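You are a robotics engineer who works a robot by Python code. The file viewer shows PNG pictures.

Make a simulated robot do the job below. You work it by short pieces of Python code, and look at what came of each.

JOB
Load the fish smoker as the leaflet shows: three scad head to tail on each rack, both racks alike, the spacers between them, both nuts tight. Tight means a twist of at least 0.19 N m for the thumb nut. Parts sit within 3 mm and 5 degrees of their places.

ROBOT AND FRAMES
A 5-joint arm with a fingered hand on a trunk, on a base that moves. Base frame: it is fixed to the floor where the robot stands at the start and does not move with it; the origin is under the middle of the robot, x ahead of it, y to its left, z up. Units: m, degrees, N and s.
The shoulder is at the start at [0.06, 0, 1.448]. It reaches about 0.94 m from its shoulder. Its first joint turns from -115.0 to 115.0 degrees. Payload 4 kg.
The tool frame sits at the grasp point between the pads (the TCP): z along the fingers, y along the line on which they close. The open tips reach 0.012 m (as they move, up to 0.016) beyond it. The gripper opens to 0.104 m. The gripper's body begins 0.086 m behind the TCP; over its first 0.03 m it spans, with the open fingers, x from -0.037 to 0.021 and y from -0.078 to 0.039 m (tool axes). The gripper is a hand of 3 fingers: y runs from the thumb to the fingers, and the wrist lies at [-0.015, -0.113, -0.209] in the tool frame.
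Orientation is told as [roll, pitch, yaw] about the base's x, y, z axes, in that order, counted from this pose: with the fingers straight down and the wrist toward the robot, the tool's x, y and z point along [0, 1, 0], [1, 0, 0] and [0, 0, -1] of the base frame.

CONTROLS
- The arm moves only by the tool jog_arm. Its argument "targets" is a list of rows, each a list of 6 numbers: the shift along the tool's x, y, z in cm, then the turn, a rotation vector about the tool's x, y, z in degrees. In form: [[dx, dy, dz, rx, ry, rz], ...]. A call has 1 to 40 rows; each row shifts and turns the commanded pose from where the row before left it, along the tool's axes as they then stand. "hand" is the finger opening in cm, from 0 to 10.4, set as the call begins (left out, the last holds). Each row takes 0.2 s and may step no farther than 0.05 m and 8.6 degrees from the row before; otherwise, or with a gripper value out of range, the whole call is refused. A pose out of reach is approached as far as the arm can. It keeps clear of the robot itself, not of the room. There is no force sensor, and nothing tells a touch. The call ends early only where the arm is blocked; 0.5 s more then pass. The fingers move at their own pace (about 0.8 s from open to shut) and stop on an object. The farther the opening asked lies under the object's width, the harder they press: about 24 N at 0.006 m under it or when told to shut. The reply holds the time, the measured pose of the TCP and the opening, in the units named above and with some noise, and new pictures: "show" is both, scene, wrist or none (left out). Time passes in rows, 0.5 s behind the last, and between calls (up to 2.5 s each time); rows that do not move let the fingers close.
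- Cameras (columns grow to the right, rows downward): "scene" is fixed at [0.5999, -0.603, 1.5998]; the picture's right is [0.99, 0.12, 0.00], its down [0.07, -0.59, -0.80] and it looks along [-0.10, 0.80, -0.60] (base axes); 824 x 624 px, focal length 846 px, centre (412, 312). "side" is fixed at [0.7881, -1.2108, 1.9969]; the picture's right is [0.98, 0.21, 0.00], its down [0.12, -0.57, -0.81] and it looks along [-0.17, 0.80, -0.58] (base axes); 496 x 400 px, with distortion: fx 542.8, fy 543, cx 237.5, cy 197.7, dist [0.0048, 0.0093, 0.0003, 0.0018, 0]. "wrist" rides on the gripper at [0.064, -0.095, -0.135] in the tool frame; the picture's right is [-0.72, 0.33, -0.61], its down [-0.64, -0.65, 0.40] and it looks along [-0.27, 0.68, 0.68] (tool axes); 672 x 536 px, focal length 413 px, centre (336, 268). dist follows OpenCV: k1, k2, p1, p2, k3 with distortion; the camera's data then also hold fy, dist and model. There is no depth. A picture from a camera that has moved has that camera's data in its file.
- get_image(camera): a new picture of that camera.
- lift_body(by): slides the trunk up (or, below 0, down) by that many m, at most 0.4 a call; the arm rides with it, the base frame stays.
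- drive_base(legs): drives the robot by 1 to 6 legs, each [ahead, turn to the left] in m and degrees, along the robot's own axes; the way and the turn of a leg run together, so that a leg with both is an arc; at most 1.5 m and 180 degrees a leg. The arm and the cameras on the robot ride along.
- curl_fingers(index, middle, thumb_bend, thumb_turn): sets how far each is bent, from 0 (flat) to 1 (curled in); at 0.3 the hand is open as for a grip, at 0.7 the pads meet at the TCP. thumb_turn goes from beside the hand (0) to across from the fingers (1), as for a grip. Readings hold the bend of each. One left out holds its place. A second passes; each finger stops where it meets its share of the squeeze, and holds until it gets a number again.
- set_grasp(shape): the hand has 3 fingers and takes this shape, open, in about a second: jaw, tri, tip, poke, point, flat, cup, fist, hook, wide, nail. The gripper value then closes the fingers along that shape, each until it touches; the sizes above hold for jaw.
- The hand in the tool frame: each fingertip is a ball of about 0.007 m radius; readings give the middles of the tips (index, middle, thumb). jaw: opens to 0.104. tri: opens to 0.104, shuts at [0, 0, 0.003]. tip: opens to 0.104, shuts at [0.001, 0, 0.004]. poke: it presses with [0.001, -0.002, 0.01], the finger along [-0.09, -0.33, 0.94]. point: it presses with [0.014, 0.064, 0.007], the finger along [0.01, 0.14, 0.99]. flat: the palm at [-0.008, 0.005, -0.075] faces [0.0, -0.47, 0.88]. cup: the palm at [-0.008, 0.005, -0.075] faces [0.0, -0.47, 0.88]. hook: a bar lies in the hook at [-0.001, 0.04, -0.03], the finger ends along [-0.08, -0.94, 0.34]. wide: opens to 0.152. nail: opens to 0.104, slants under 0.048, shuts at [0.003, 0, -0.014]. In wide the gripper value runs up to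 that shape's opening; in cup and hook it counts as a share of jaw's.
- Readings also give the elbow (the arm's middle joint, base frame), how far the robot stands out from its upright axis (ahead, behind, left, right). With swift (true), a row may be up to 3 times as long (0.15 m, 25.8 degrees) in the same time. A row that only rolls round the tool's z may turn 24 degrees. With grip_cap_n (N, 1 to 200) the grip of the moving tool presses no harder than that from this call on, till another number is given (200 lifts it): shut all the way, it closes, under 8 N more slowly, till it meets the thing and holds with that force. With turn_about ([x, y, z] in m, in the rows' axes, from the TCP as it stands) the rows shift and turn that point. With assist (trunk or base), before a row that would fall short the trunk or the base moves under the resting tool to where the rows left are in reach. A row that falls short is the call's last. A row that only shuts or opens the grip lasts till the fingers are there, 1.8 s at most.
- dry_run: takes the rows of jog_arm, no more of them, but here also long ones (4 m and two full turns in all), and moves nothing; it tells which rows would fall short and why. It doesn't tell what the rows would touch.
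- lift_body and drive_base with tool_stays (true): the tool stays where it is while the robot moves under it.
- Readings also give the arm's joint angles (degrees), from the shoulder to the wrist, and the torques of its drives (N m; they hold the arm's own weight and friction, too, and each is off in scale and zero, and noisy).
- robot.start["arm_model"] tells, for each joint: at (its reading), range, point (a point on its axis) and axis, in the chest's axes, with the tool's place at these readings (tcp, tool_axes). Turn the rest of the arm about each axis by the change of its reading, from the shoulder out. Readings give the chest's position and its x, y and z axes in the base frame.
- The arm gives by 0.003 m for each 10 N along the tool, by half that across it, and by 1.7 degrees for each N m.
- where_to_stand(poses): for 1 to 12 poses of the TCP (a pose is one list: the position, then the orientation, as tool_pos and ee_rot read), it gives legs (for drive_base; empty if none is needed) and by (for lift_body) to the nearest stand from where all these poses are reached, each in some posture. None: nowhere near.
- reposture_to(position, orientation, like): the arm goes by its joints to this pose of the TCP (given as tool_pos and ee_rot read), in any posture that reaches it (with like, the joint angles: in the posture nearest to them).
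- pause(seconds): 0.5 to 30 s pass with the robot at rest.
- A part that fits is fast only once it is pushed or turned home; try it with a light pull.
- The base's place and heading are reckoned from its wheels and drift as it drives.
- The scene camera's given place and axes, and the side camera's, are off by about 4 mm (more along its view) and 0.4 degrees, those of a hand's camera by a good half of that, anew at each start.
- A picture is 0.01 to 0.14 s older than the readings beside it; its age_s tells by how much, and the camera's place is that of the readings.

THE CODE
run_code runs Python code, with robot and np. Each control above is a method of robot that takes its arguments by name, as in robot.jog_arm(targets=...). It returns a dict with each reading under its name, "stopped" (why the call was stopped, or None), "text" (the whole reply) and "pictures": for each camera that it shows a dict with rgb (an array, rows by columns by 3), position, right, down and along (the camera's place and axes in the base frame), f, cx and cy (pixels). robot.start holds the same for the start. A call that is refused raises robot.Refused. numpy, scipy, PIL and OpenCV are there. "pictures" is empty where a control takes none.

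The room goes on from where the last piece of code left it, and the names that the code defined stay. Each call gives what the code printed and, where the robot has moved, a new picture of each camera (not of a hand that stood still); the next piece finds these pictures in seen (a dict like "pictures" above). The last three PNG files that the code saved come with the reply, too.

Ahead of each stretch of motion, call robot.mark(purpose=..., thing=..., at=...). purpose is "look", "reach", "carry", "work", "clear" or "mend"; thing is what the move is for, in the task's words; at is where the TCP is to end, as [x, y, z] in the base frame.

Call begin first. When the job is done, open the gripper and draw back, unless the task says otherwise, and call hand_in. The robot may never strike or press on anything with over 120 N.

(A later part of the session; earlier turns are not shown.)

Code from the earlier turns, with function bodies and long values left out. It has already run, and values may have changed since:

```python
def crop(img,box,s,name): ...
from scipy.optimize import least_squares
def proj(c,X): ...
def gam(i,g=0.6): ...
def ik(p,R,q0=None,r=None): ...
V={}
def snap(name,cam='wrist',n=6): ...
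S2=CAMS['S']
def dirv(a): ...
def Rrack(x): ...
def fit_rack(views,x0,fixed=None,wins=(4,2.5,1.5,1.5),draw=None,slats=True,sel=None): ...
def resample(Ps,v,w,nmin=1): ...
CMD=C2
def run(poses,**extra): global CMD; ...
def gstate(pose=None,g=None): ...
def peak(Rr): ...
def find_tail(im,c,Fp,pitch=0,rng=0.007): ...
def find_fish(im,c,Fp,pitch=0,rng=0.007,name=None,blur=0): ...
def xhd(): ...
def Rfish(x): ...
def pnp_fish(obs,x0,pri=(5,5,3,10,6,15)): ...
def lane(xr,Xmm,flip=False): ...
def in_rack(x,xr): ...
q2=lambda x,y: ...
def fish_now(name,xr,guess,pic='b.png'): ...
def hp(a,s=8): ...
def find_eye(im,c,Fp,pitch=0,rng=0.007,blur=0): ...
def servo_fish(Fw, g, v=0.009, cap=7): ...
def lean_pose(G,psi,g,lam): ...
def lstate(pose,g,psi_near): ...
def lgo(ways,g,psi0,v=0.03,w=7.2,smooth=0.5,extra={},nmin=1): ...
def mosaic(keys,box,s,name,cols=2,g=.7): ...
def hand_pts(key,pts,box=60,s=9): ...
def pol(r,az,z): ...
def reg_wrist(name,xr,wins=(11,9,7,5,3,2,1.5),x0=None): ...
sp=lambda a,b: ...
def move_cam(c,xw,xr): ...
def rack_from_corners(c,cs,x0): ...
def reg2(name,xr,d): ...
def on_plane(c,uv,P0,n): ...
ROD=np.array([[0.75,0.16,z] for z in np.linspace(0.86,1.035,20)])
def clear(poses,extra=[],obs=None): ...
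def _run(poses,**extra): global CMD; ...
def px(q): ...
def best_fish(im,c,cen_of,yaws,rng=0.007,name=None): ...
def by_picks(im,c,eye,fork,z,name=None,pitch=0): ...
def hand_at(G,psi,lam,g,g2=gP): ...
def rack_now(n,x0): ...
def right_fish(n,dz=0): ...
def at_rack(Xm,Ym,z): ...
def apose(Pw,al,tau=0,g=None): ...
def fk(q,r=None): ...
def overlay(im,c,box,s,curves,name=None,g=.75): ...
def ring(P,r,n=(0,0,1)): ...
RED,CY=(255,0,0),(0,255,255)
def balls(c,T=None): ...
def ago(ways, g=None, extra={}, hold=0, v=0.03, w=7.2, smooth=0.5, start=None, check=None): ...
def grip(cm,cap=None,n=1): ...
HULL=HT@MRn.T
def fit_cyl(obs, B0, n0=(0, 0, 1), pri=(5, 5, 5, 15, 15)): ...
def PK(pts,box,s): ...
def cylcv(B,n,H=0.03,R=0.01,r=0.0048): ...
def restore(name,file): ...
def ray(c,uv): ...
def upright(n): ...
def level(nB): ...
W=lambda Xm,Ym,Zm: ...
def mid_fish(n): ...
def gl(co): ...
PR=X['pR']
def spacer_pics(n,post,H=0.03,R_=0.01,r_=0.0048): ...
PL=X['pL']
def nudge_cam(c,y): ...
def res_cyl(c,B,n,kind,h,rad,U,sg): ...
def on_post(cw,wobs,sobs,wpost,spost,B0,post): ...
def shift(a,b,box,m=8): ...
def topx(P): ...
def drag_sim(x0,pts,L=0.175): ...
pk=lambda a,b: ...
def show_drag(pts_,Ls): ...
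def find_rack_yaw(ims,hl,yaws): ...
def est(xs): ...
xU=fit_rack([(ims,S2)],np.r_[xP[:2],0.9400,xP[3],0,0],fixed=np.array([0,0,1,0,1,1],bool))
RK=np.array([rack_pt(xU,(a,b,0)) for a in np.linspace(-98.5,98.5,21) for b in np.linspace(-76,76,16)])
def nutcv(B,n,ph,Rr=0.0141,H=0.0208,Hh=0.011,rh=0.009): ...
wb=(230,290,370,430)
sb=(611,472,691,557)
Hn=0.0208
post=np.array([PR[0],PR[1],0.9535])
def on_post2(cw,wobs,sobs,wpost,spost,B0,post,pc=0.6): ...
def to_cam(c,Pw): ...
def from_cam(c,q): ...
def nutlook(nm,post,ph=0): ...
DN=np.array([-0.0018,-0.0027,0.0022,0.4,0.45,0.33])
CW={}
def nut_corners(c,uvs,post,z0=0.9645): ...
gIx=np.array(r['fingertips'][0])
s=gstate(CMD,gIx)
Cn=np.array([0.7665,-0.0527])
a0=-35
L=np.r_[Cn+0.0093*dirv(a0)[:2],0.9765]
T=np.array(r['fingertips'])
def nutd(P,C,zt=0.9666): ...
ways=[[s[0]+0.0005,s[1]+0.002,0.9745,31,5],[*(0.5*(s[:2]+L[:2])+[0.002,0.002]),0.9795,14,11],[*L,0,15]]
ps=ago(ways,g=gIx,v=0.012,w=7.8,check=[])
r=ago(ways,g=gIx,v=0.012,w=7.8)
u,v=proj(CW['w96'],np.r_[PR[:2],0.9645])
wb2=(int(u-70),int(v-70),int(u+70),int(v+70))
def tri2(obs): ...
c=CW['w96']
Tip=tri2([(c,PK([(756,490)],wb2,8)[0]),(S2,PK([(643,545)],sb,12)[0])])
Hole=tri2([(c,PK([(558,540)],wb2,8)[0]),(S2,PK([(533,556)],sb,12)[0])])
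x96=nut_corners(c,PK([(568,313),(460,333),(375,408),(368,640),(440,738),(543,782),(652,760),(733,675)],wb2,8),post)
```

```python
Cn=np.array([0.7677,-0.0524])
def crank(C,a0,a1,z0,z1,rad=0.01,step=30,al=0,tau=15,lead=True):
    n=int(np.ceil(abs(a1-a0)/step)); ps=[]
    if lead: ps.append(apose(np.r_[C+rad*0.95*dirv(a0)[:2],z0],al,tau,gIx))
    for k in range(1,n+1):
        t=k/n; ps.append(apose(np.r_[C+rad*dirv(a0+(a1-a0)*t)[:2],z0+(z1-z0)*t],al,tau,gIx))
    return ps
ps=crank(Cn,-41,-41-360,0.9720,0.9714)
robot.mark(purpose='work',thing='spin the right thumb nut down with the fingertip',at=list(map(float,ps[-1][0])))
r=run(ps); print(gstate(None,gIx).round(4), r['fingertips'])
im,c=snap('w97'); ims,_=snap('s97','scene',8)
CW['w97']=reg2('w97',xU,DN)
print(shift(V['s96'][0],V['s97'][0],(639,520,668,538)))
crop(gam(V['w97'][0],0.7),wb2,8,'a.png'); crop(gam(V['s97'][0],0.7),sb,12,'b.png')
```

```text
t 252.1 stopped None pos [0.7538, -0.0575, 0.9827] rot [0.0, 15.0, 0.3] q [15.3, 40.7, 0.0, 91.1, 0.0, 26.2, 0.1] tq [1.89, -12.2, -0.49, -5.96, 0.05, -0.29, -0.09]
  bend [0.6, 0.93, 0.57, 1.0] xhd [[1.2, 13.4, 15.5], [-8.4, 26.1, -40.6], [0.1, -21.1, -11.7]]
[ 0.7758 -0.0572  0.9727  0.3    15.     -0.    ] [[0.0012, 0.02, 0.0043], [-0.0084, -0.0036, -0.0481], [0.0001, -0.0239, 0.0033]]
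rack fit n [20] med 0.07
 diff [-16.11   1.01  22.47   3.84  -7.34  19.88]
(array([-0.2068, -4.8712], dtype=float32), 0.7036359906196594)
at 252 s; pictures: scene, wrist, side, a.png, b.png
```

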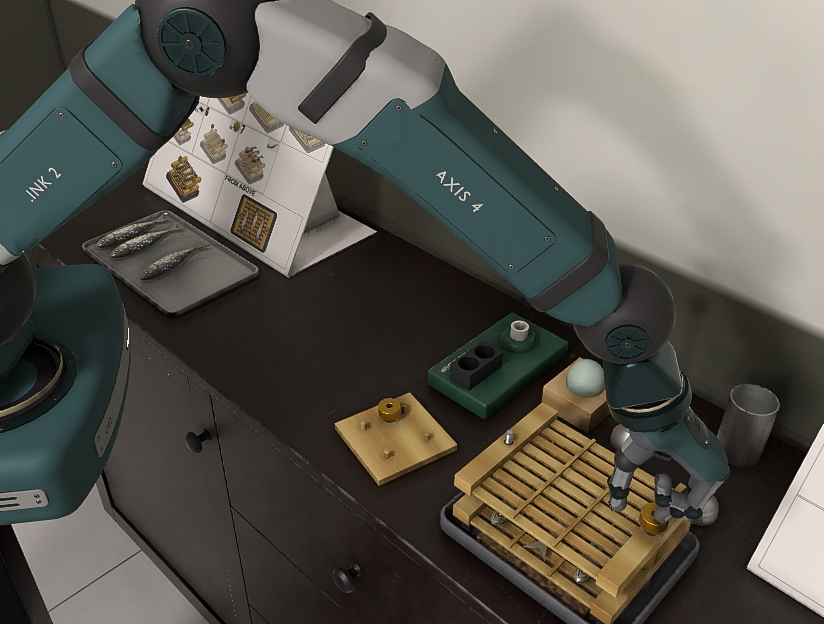

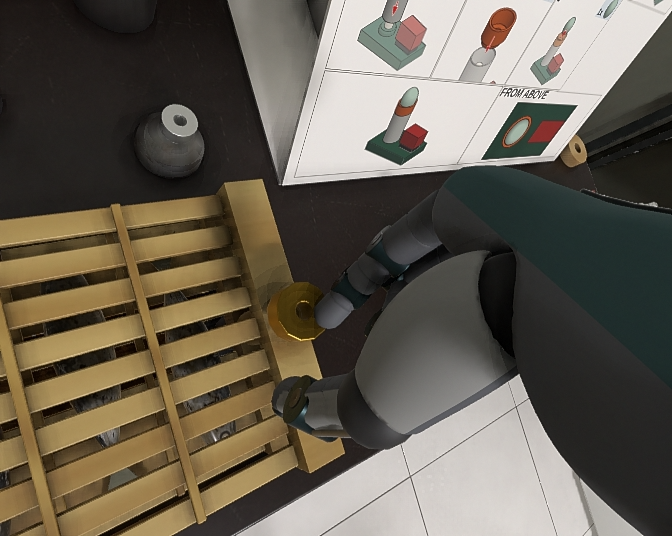

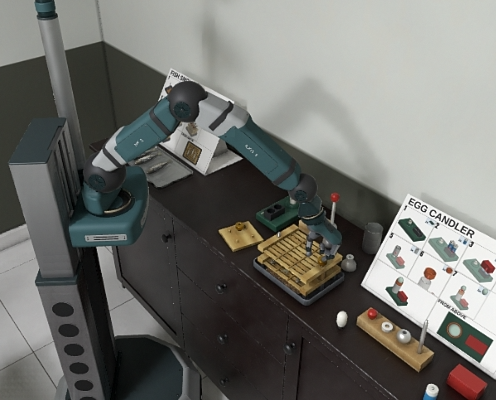

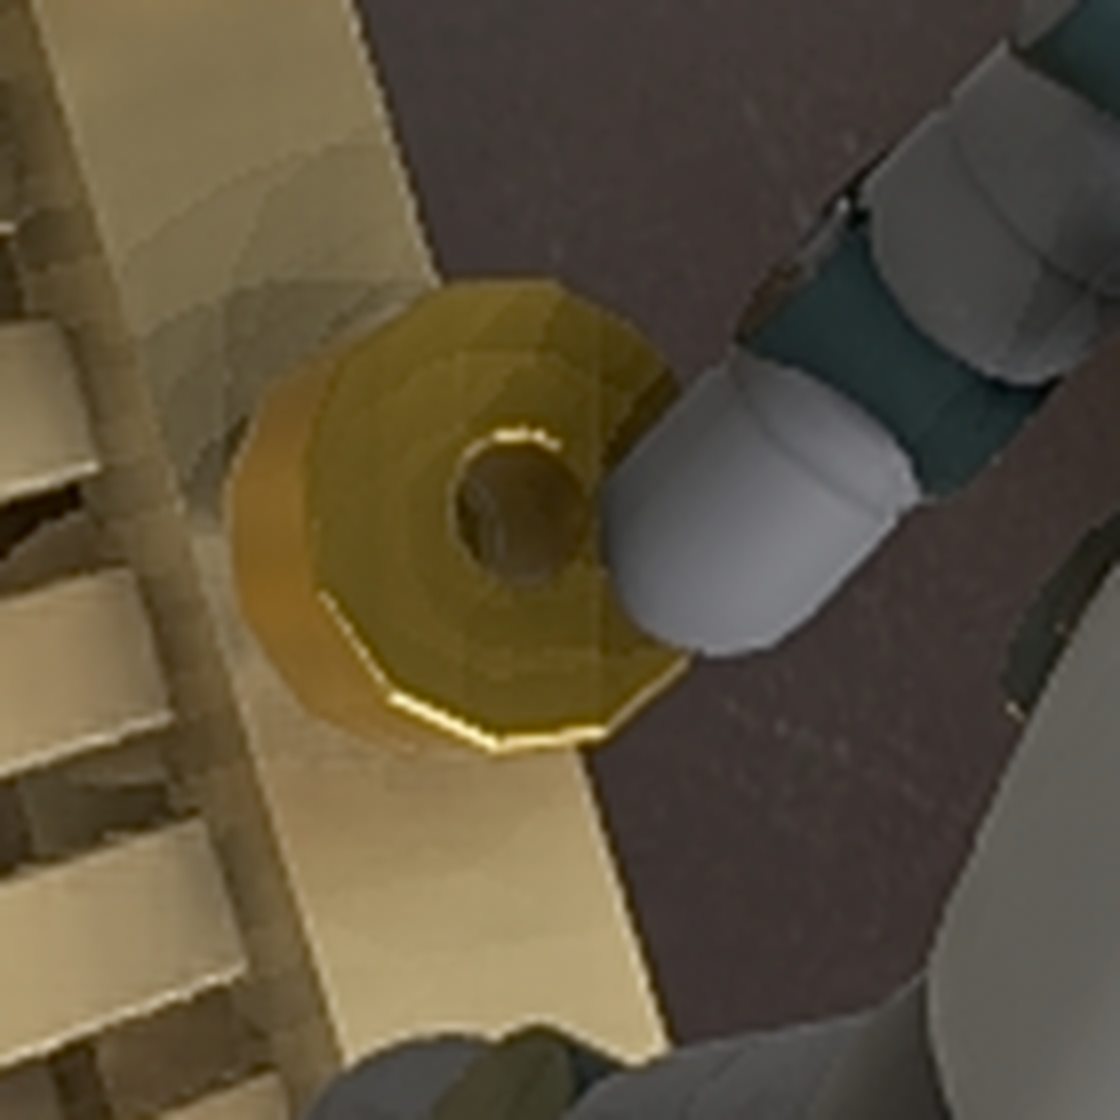

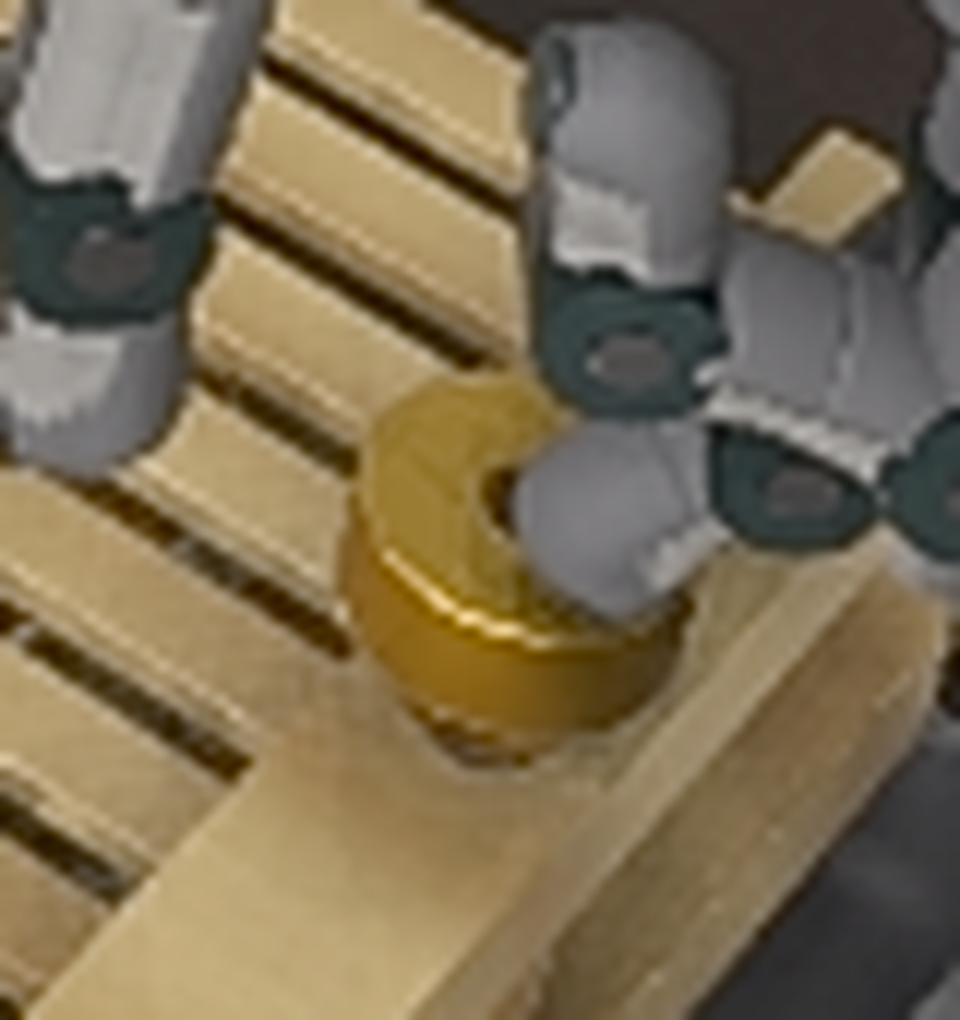

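```python
xU_old=xU.copy()
selL=lambda p: p[0]<0.02 or p[1]<-0.035
x0=xU.copy(); x0[0]-=0.001; x0[1]+=0.006; x0[3]+=0.8
xs_old=fit_rack([(V['s96'][0],S2)],xU,fixed=np.array([0,0,1,0,1,1],bool),sel=selL)
xs_new=fit_rack([(V['s97'][0],S2)],x0,fixed=np.array([0,0,1,0,1,1],bool),sel=selL)
print(xs_old,xs_new,(xs_new-xs_old)*[1e3,1e3,1e3,1,1,1])
xU=xU_old+(xs_new-xs_old)
def carry_pt(P,xa,xb): return xb[:3]+Rrack(xb)@Rrack(xa).T@(np.asarray(P)-xa[:3])
post_old=post.copy(); post=carry_pt(post_old,xU_old,xU); print(post)
CW['w97']=reg2('w97',xU,np.array([-0.001,-0.002,0.002,0.2,0.4,0.2])); c=CW['w97']
x97=nut_corners(c,PK([(545,280),(435,287),(345,355),(320,595),(390,697),(497,753),(605,738),(688,660)],wb2,8),post)
Tip=tri2([(c,PK([(722,540)],wb2,8)[0]),(S2,PK([(605,522)],sb,12)[0])]); print(Tip,(Tip-x97[:3])*1000)
for nm,xx in(('s96',x96),('s97',x97)):
    overlay(V[nm][0],S2,sb,12,nutcv(np.r_[xx[:2],xx[2]-Hn],[0,0,1],xx[3],Rr=0.014,rh=0.008),nm+'.png')
```

```text
rack fit n [153] med 0.07
rack fit n [155] med 0.09
[  0.6992  -0.0024   0.94   -37.5568  -0.0012   0.0093] [  0.6989   0.0019   0.94   -36.3838  -0.0014   0.0087] [-0.317   4.2236 -0.      1.173  -0.0001 -0.0006]
[ 0.7687 -0.0497  0.9535]
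rack fit n [112] med 0.11
 diff [-1.62 -1.73  2.09  0.1   0.35  0.23]
rms 0.86 off [0.82 0.94] top z 0.964 phase 28.1
[ 0.7723 -0.057   0.9727] [ 2.7969 -8.2777  8.7184]
at 252 s; pictures: s96.png, s97.png
```

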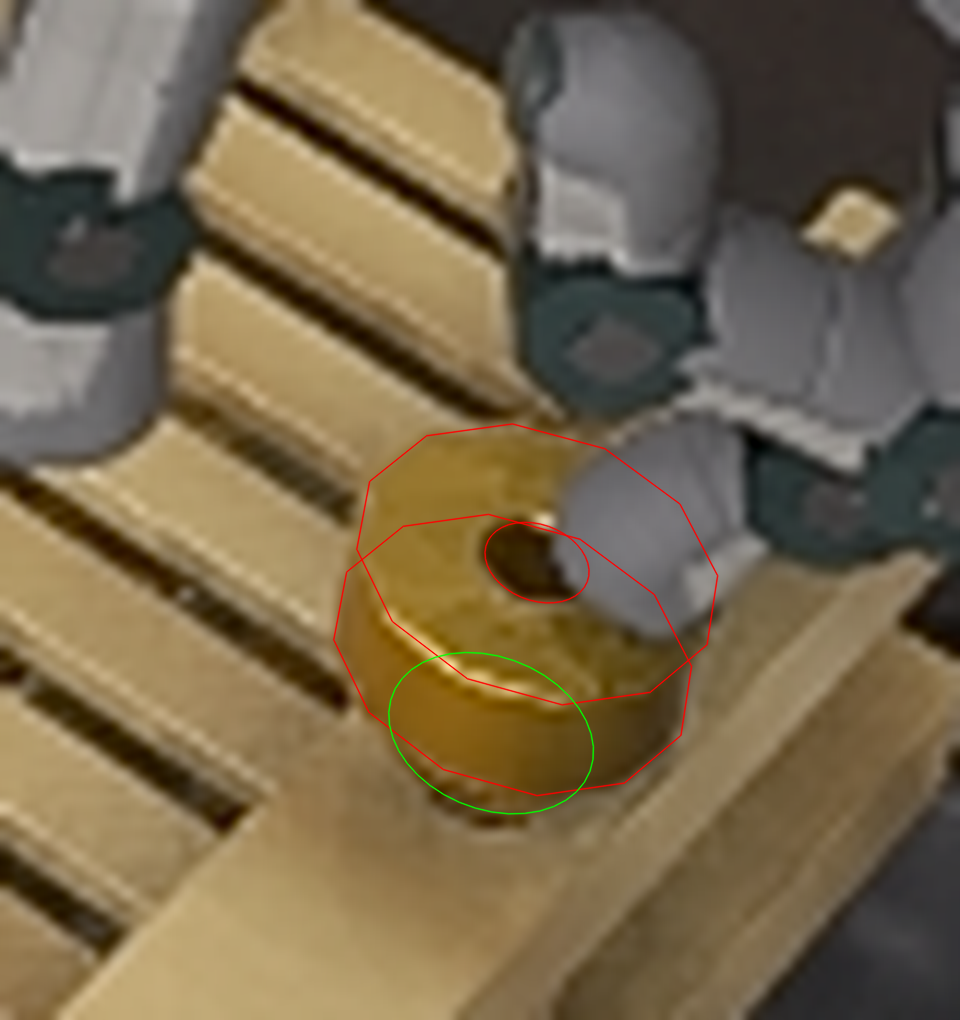

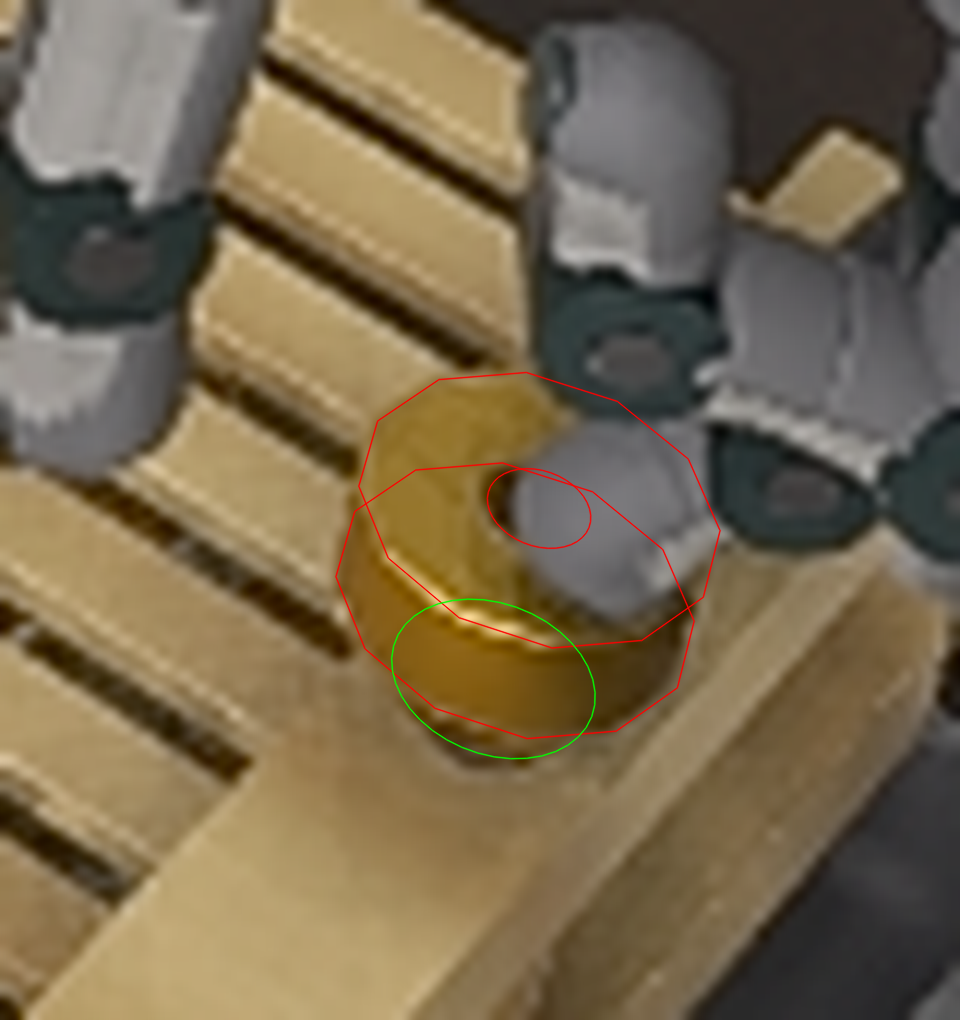

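```python
print(HULL.round(3)); print(ROD[:3],ROD.shape,RK.shape)
RK=np.array([carry_pt(q,xU_old,xU) for q in RK]); PLn=carry_pt([*PL[:2],0.9535],xU_old,xU); print(PLn)
Cn=np.array([0.7665,-0.0527])+(post-post_old)[:2]
gN=np.array([0,0,0.0036])
for tau in (1,-4,-8):
  for al in [-50,-45,-40,45,50,55]:
    ps=apose(np.r_[Cn,0.9605],al,tau,gN); q=ik(*ps)
    p,R=ps; cam=p+R@[0.064,-0.095,-0.135]
    print(tau,al, gstate(ps,gN)[3].round(1), clear([ps],obs=dict(rk=RK,rod=ROD)), np.round(q[0] if isinstance(q,tuple) else q,1),cam.round(3))
```

```text
[[ 0.    -0.022 -0.01 ]
 [ 0.     0.014  0.017]
 [ 0.    -0.007  0.009]
 [ 0.    -0.018 -0.036]
 [ 0.    -0.011 -0.065]
 [ 0.     0.001 -0.093]
 [ 0.    -0.002 -0.127]
 [ 0.015  0.008 -0.069]
 [-0.015  0.008 -0.069]
 [ 0.     0.036  0.01 ]
 [ 0.     0.059  0.001]
 [-0.018  0.044 -0.004]
 [ 0.     0.083 -0.045]
 [-0.037  0.054 -0.072]
 [ 0.021  0.054 -0.072]
 [ 0.09   0.005 -0.165]
 [ 0.064 -0.015 -0.18 ]
 [-0.015 -0.005 -0.242]]
[[0.75   0.16   0.86  ]
 [0.75   0.16   0.8692]
 [0.75   0.16   0.8784]] (20, 3) (336, 3)
[0.6282 0.0537 0.9535]
1 -50 51.1 {'rk': (np.float64(16.4), 0), 'rod': (np.float64(133.3), 0)} [ 10.5  40.8   0.  116.5   0.  -35.6 -64. ] [ 0.593 -0.028  1.002]
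1 -45 48.7 {'rk': (np.float64(15.9), 0), 'rod': (np.float64(135.2), 0)} [ 10.7  39.8   0.  114.7   0.  -29.3 -59.8] [ 0.598 -0.023  1.015]
1 -40 45.7 {'rk': (np.float64(15.6), 0), 'rod': (np.float64(138.2), 0)} [ 11.   39.2   0.  112.7   0.  -23.3 -55.2] [ 0.603 -0.018  1.027]
1 45 -44.7 {'rk': (np.float64(15.8), 0), 'rod': (np.float64(189.5), 0)} [ 16.8  41.7   0.  117.1   0.  -33.7  59.8] [ 0.664 -0.019  1.105]
1 50 -47.0 {'rk': (np.float64(16.2), 0), 'rod': (np.float64(188.8), 0)} [ 16.8  43.2   0.  118.4   0.  -40.   64.1] [ 0.657 -0.024  1.1  ]
1 55 -48.9 {'rk': (np.float64(16.7), 0), 'rod': (np.float64(188.2), 0)} [ 16.8  45.1   0.  119.4   0.  -46.5  68. ] [ 0.648 -0.028  1.094]
-4 -50 48.9 {'rk': (np.float64(16.3), 0), 'rod': (np.float64(136.2), 0)} [ 10.7  41.7   0.  117.6   0.  -41.3 -60. ] [ 0.592 -0.024  0.994]
-4 -45 46.2 {'rk': (np.float64(15.9), 0), 'rod': (np.float64(138.4), 0)} [ 10.9  40.5   0.  116.2   0.  -35.3 -55.7] [ 0.596 -0.019  1.006]
-4 -40 43.1 {'rk': (np.float64(15.5), 0), 'rod': (np.float64(141.8), 0)} [ 11.2  39.7   0.  114.6   0.  -29.6 -51.2] [ 0.6   -0.014  1.019]
-4 45 -42.5 {'rk': (np.float64(15.8), 0), 'rod': (np.float64(190.2), 0)} [ 16.7  42.7   0.  118.1   0.  -39.4  55.8] [ 0.654 -0.015  1.097]
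-4 50 -45.0 {'rk': (np.float64(16.2), 0), 'rod': (np.float64(189.5), 0)} [ 16.8  44.4   0.  119.1   0.  -45.4  60. ] [ 0.647 -0.019  1.092]
-4 55 -47.1 {'rk': (np.float64(16.7), 0), 'rod': (np.float64(188.8), 0)} [ 16.8  46.4   0.  119.7   0.  -51.6  63.9] [ 0.64  -0.023  1.085]
-8 -50 47.4 {'rk': (np.float64(16.3), 0), 'rod': (np.float64(138.7), 0)} [ 10.9  42.6   0.  118.5   0.  -46.  -56.9] [ 0.591 -0.021  0.987]
-8 -45 44.6 {'rk': (np.float64(15.9), 0), 'rod': (np.float64(141.2), 0)} [ 11.1  41.3   0.  117.3   0.  -40.2 -52.7] [ 0.594 -0.016  1.   ]
-8 -40 41.4 {'rk': (np.float64(15.5), 0), 'rod': (np.float64(144.6), 0)} [ 11.4  40.3   0.  116.    0.  -34.8 -48.3] [ 0.599 -0.012  1.012]
-8 45 -40.9 {'rk': (np.float64(15.7), 0), 'rod': (np.float64(190.9), 0)} [ 16.7  43.7   0.  118.8   0.  -44.1  52.8] [ 0.647 -0.012  1.089]
-8 50 -43.5 {'rk': (np.float64(16.2), 0), 'rod': (np.float64(190.0), 0)} [ 16.8  45.5   0.  119.5   0.  -49.9  56.9] [ 0.64  -0.016  1.084]
-8 55 -45.8 {'rk': (np.float64(16.5), 0), 'rod': (np.float64(189.3), 0)} [ 16.8  47.7   0.  119.9   0.  -55.8  60.8] [ 0.634 -0.02   1.078]
at 252 s; pictures: none, as the robot has not moved
```

```python
TAs=5; A0,A1=-42,50; ZG=0.9603
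s=gstate(CMD,gN); print(s)
ways=[[s[0],s[1],s[2]+0.007,-3,14],[Cn[0]-0.002,Cn[1],0.980,-28,8],[*Cn,0.972,-40,TAs],[*Cn,ZG,A0,TAs]]
ps=ago(ways,g=gN,v=0.012,w=7.8,check=[])
T=np.array([[0.0003,0.0262,0.004],[0,0,0],[0.0001,-0.0263,0.0033]])
for p,R in ps: print(round(nutd(p+R@T[0],Cn),1), round(nutd(p+R@T[2],Cn),1),end=' | ')
robot.mark(purpose='reach',thing='right thumb nut, for a twisting stroke',at=list(map(float,ps[-1][0])))
r=ago(ways,g=gN,v=0.012,w=7.8,extra=dict(hand=3.8))
im,c=snap('w98'); ims,_=snap('s98','scene',8); print(r['fingertips'])
CW['w98']=reg2('w98',xU,np.array([-0.001,-0.001,0.002,0.2,0.3,0.2]))
crop(gam(V['w98'][0],0.7),wb,8,'a.png'); crop(gam(V['s98'][0],0.7),sb,12,'b.png')
```

```text
[ 0.7524 -0.0592  0.9779  0.1672 15.      0.    ]
11 {'leaf': (np.float64(581.7), 10), 'rod': (np.float64(134.1), 10), 'posts': (np.float64(5.6), 10)}
0.2 28.0 | 2.6 28.9 | 3.7 28.4 | 3.8 26.7 | 3.5 24.2 | 3.7 21.1 | 4.9 17.7 | 5.8 14.0 | 5.4 10.2 | 4.9 5.9 | 5.0 5.1 | t 254.8 stopped None pos [0.7642, -0.0459, 0.9632] rot [-42.0, 5.0, 49.4] q [10.6, 38.9, 0.0, 112.3, 0.0, -21.1, -60.7] tq [-0.18, -12.81, -0.67, -6.17, 0.07, -0.69, 0.04]
  bend [0.54, 0.93, 0.55, 1.0] xhd [[-0.1, 18.8, 19.2], [-8.4, 26.1, -40.6], [0.1, -22.8, -13.8]]
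  gstate [  0.7659  -0.0476   0.9605  49.4      5.     -42.    ] want [  0.7673  -0.0471   0.9603  49.3438   5.     -42.    ] w 0.0387
[[-0.0001, 0.0266, 0.004], [-0.0084, -0.0036, -0.0481], [0.0001, -0.0265, 0.0027]]
rack fit n [98] med 0.1
 diff [-2.42  2.65  3.08  0.39  0.53 -0.07]
at 255 s; pictures: scene, wrist, side, a.png, b.png
```

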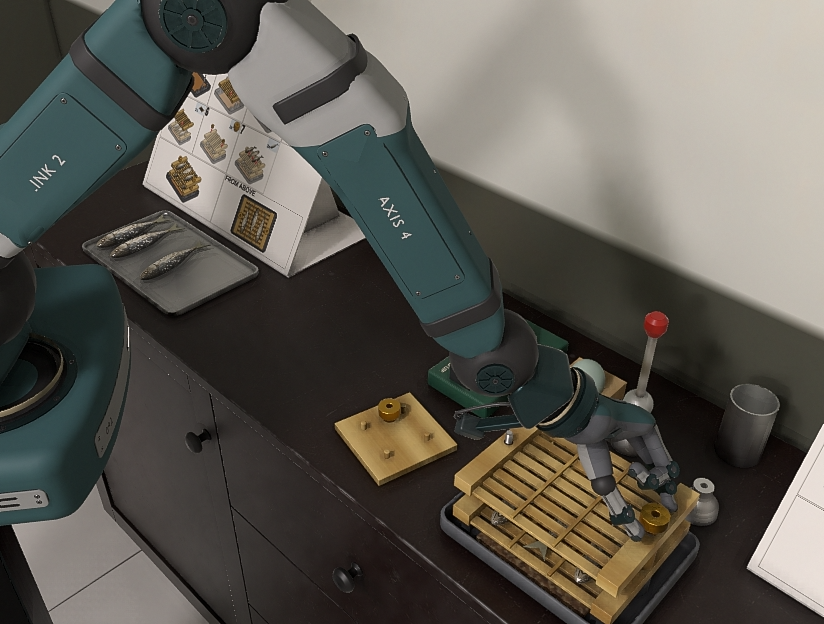

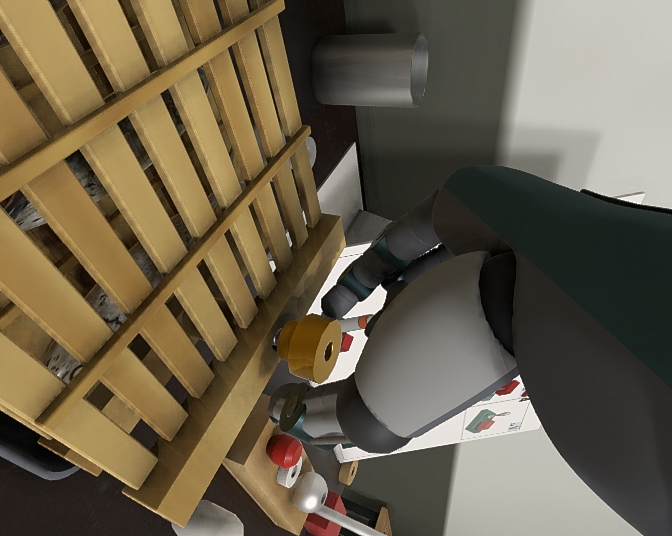

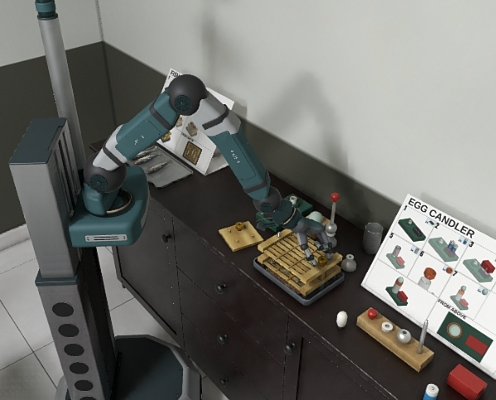

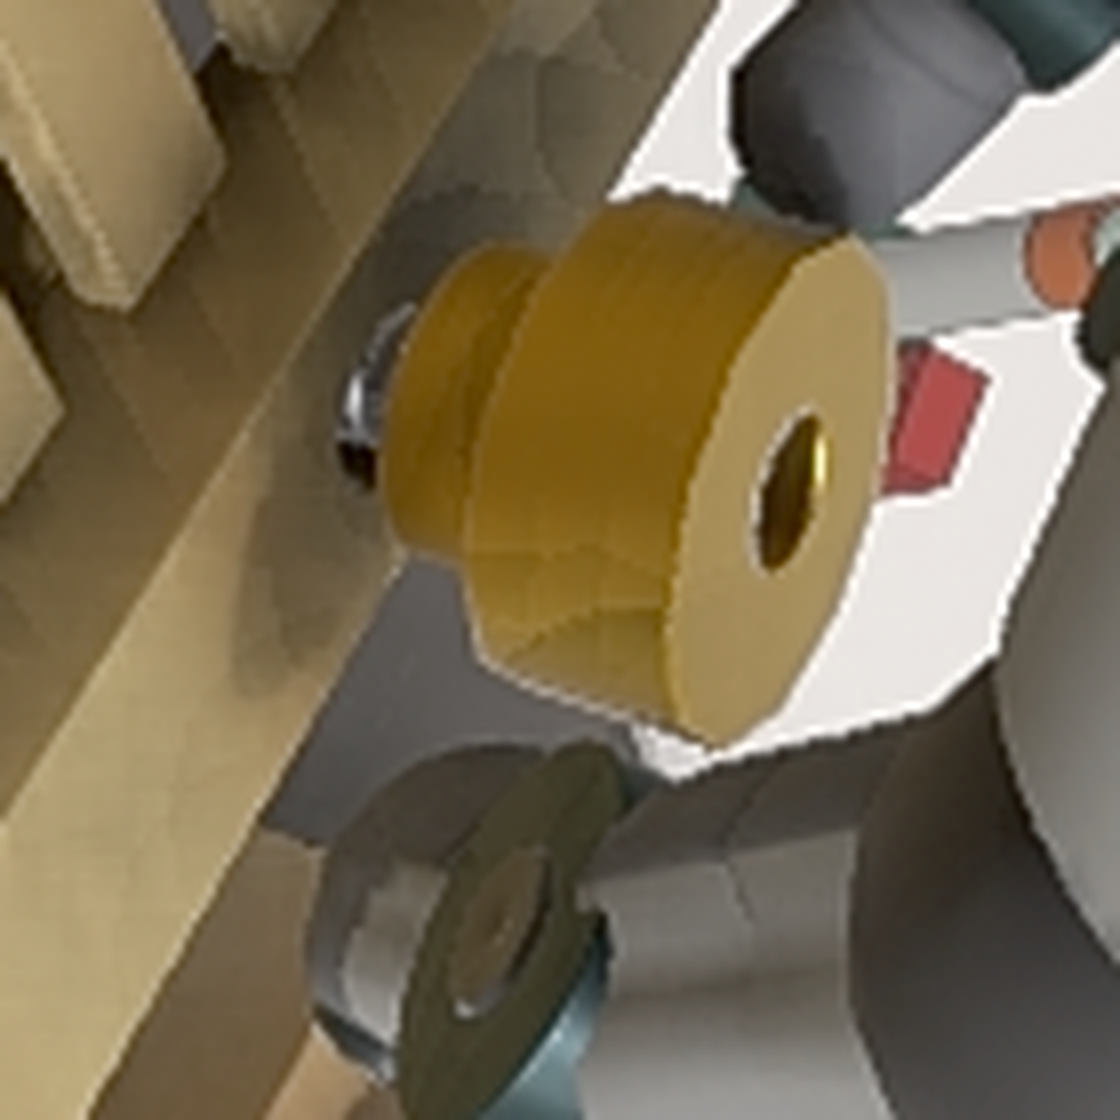

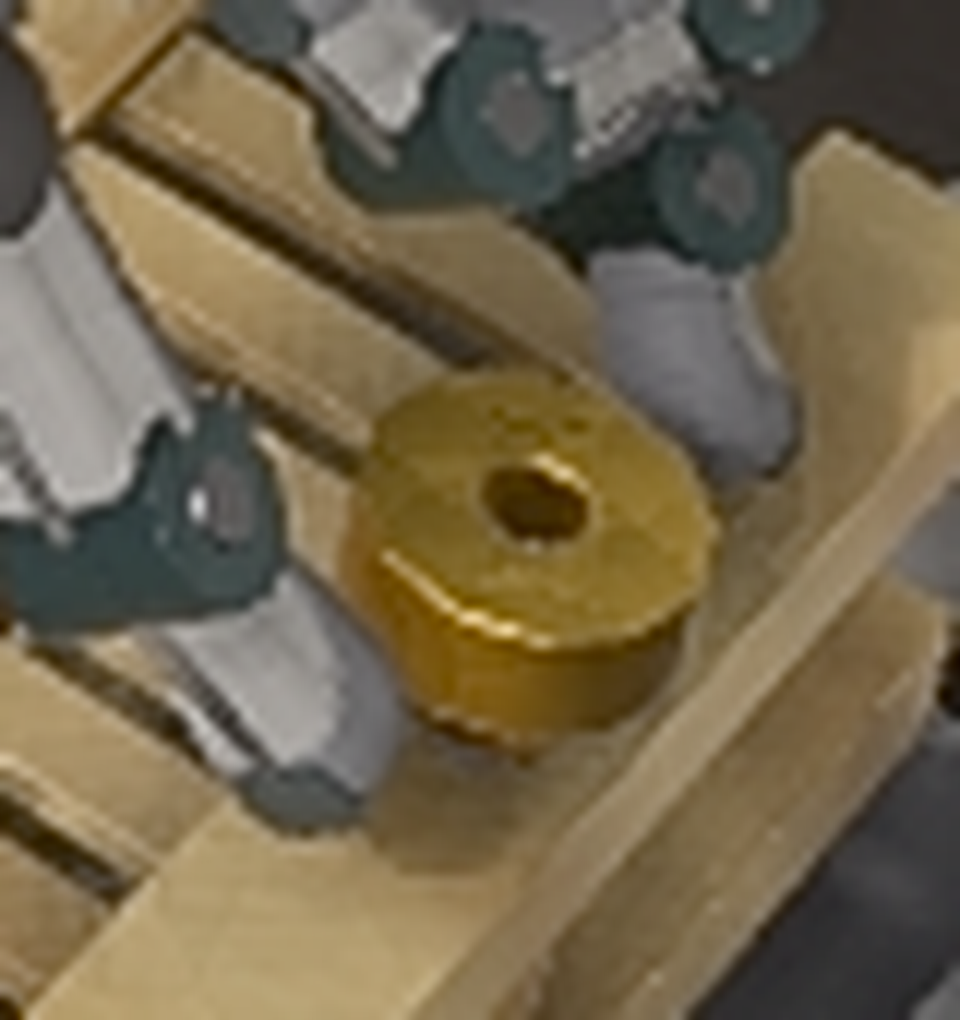

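```python
c=CW['w98']
def nut_side(c,top,hole,headb,hubb,C0,side=[]):
    Z=np.array([0,0,1.])
    def f(y):
        B=np.r_[y[:2],0]; r=[]
        r+=res_cyl(c,B,Z,'ring',y[2],0.0139,top,0.25)+res_cyl(c,B,Z,'ring',y[2],0.0043,hole,0.25)+res_cyl(c,B,Z,'ring',y[3],0.0139,headb,0.25)+res_cyl(c,B,Z,'ring',y[4],y[5],hubb,0.25)+res_cyl(c,B,Z,'side',0,y[5],side,0.25)
        return np.r_[r,(y[:2]-C0[:2])*1000/0.5]
    s=least_squares(f,[C0[0],C0[1],0.964,0.953,0.944,0.008],x_scale=1e-3); print('rms',np.sqrt(np.mean(s.fun**2)).round(2),s.x.round(4)); return s.x
y=nut_side(c,PK([(845,235),(888,290),(895,410),(860,560),(790,700),(722,750),(675,705),(667,620),(690,470),(738,345),(795,265)],wb,8),PK([(812,410),(830,470),(770,572),(752,510)],wb,8),
  PK([(605,210),(540,320),(490,430),(465,560),(480,660)],wb,8),PK([(490,242),(430,300),(392,385),(377,470),(398,545)],wb,8),x97,PK([(540,252),(455,568)],wb,8))
Ti=tri2([(c,PK([(845,110)],wb,8)[0]),(S2,PK([(722,400)],sb,12)[0])]); Tt=tri2([(c,PK([(450,905)],wb,8)[0]),(S2,PK([(315,735)],sb,12)[0])])
print(Ti,Tt,(Ti+Tt)/2,np.linalg.norm(Ti-Tt))
cv=[(ring(np.r_[y[:2],y[2]],0.0139),RED),(ring(np.r_[y[:2],y[3]],0.0139),RED),(ring(np.r_[y[:2],y[4]],y[5]),(0,255,0)),(ring(np.r_[y[:2],0.940],0.005),CY)]
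overlay(V['w98'][0],c,wb,8,cv+[(ring(t,0.007,c['along']),CY) for t in (Ti,Tt)],'a.png'); overlay(V['s98'][0],S2,sb,12,cv+[(ring(t,0.007,S2['along']),CY) for t in (Ti,Tt)],'b.png')
```

```text
rms 0.7 [ 0.7694 -0.0491  0.9642  0.953   0.9444  0.0088]
[ 0.7874 -0.029   0.9558] [ 0.751  -0.0697  0.9591] [ 0.7692 -0.0493  0.9575] 0.0547362292779129
at 255 s; pictures: a.png, b.png
```

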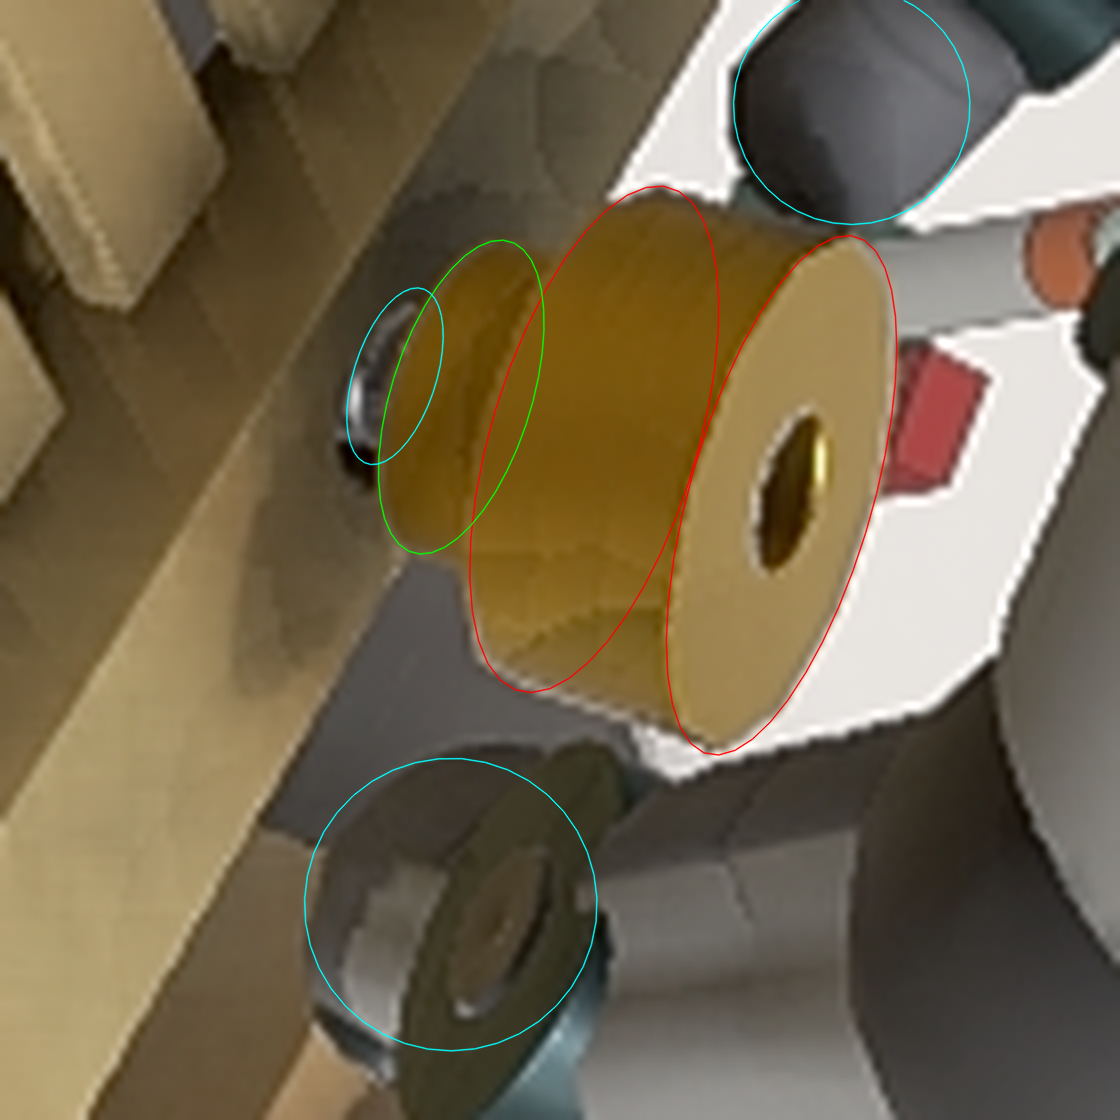

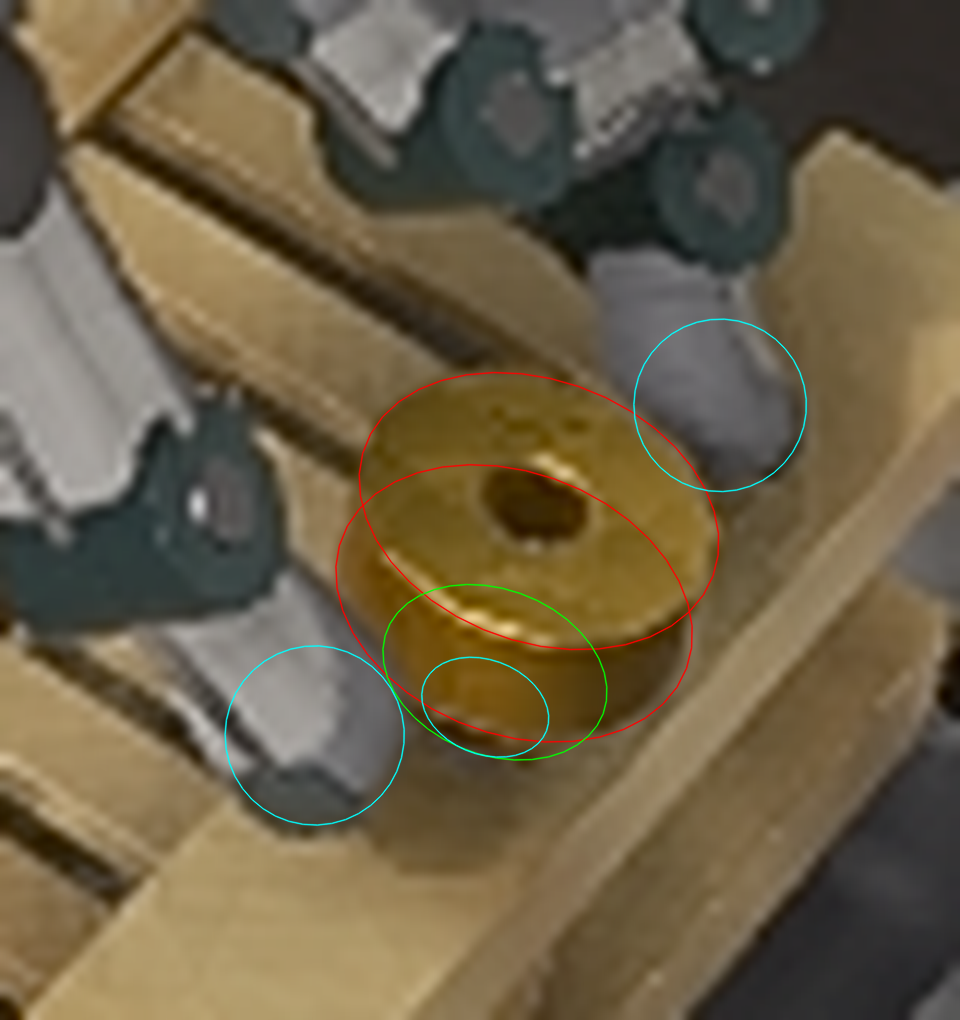

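```python
def stroke(C,z0,z1,a0,a1,tau=TAs,w=8.0,C1=None):
    C1=C if C1 is None else C1
    D=[apose(np.r_[C+(C1-C)*t,z0+(z1-z0)*t],a0+(a1-a0)*t,tau,gN) for t in np.linspace(0,1,80)]
    return resample(D,0.03,w,1)
ps=stroke(Cn,ZG,ZG-0.0005,A0,A1,w=7.3); print(len(ps))
robot.mark(purpose='work',thing='screw the right thumb nut down',at=list(map(float,ps[-1][0])))
r=grip(2.0,12)
snap('w99',n=3); snap('s99','scene',4)
r=run(ps); print(gstate(None,gN).round(4), r['fingertips'],r['width'])
im,c=snap('w100'); ims,_=snap('s100','scene',8)
xs=fit_rack([(V['s100'][0],S2)],xs_new,fixed=np.array([0,0,1,0,1,1],bool),sel=lambda p:p[1]<-0.04 or (p[1]>0.06 and p[0]>0.06)); print((xs-xs_new)*[1e3,1e3,1e3,1,1,1])
CW['w100']=reg2('w100',xU+xs-xs_new,np.array([-0.002,-0.003,0.001,0.2,0.5,0.5]))
crop(gam(V['w99'][0],0.7),wb,8,'a.png'); crop(gam(V['w100'][0],0.7),wb,8,'b.png')
```

```text
21
t 256.1 stopped None pos [0.7647, -0.0459, 0.963] rot [-42.0, 4.9, 49.4] q [10.6, 38.9, 0.0, 112.2, 0.0, -21.0, -60.6] tq [0.32, -13.3, -0.68, -5.8, 0.05, -0.61, 0.07]
  bend [0.61, 0.96, 0.61, 1.0] xhd [[1.1, 12.6, 14.3], [-9.1, 28.5, -43.9], [0.1, -17.0, -9.0]]
  width 0.025 [[1.1, 18.7, 3.8], [-9.1, -3.7, -52.2], [0.1, -19.0, 3.1]]
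t 260.8 stopped None pos [0.766, -0.0491, 0.963] rot [50.0, 5.2, -48.9] q [16.8, 42.2, 0.0, 117.9, 0.0, -35.7, 67.6] tq [1.62, -12.65, -0.44, -5.2, 0.05, -0.95, 0.04]
  bend [0.61, 1.0, 0.62, 1.0] xhd [[-0.8, 13.0, 14.2], [-9.0, 32.5, -47.6], [0.1, -17.0, -9.0]]
[  0.7679  -0.0471   0.9607 -48.9      5.2     50.    ] [[-0.0008, 0.0189, 0.0035], [-0.009, -0.0027, -0.0576], [0.0001, -0.019, 0.0031]] 0.0233
rack fit n [61] med 0.11
[-0.1623 -0.1486  0.      0.0293  0.0003 -0.0005]
rack fit n [42] med 0.12
 diff [-2.12 -3.3   1.76  0.48  1.47  0.37]
at 261 s; pictures: scene, wrist, side, a.png, b.png
```

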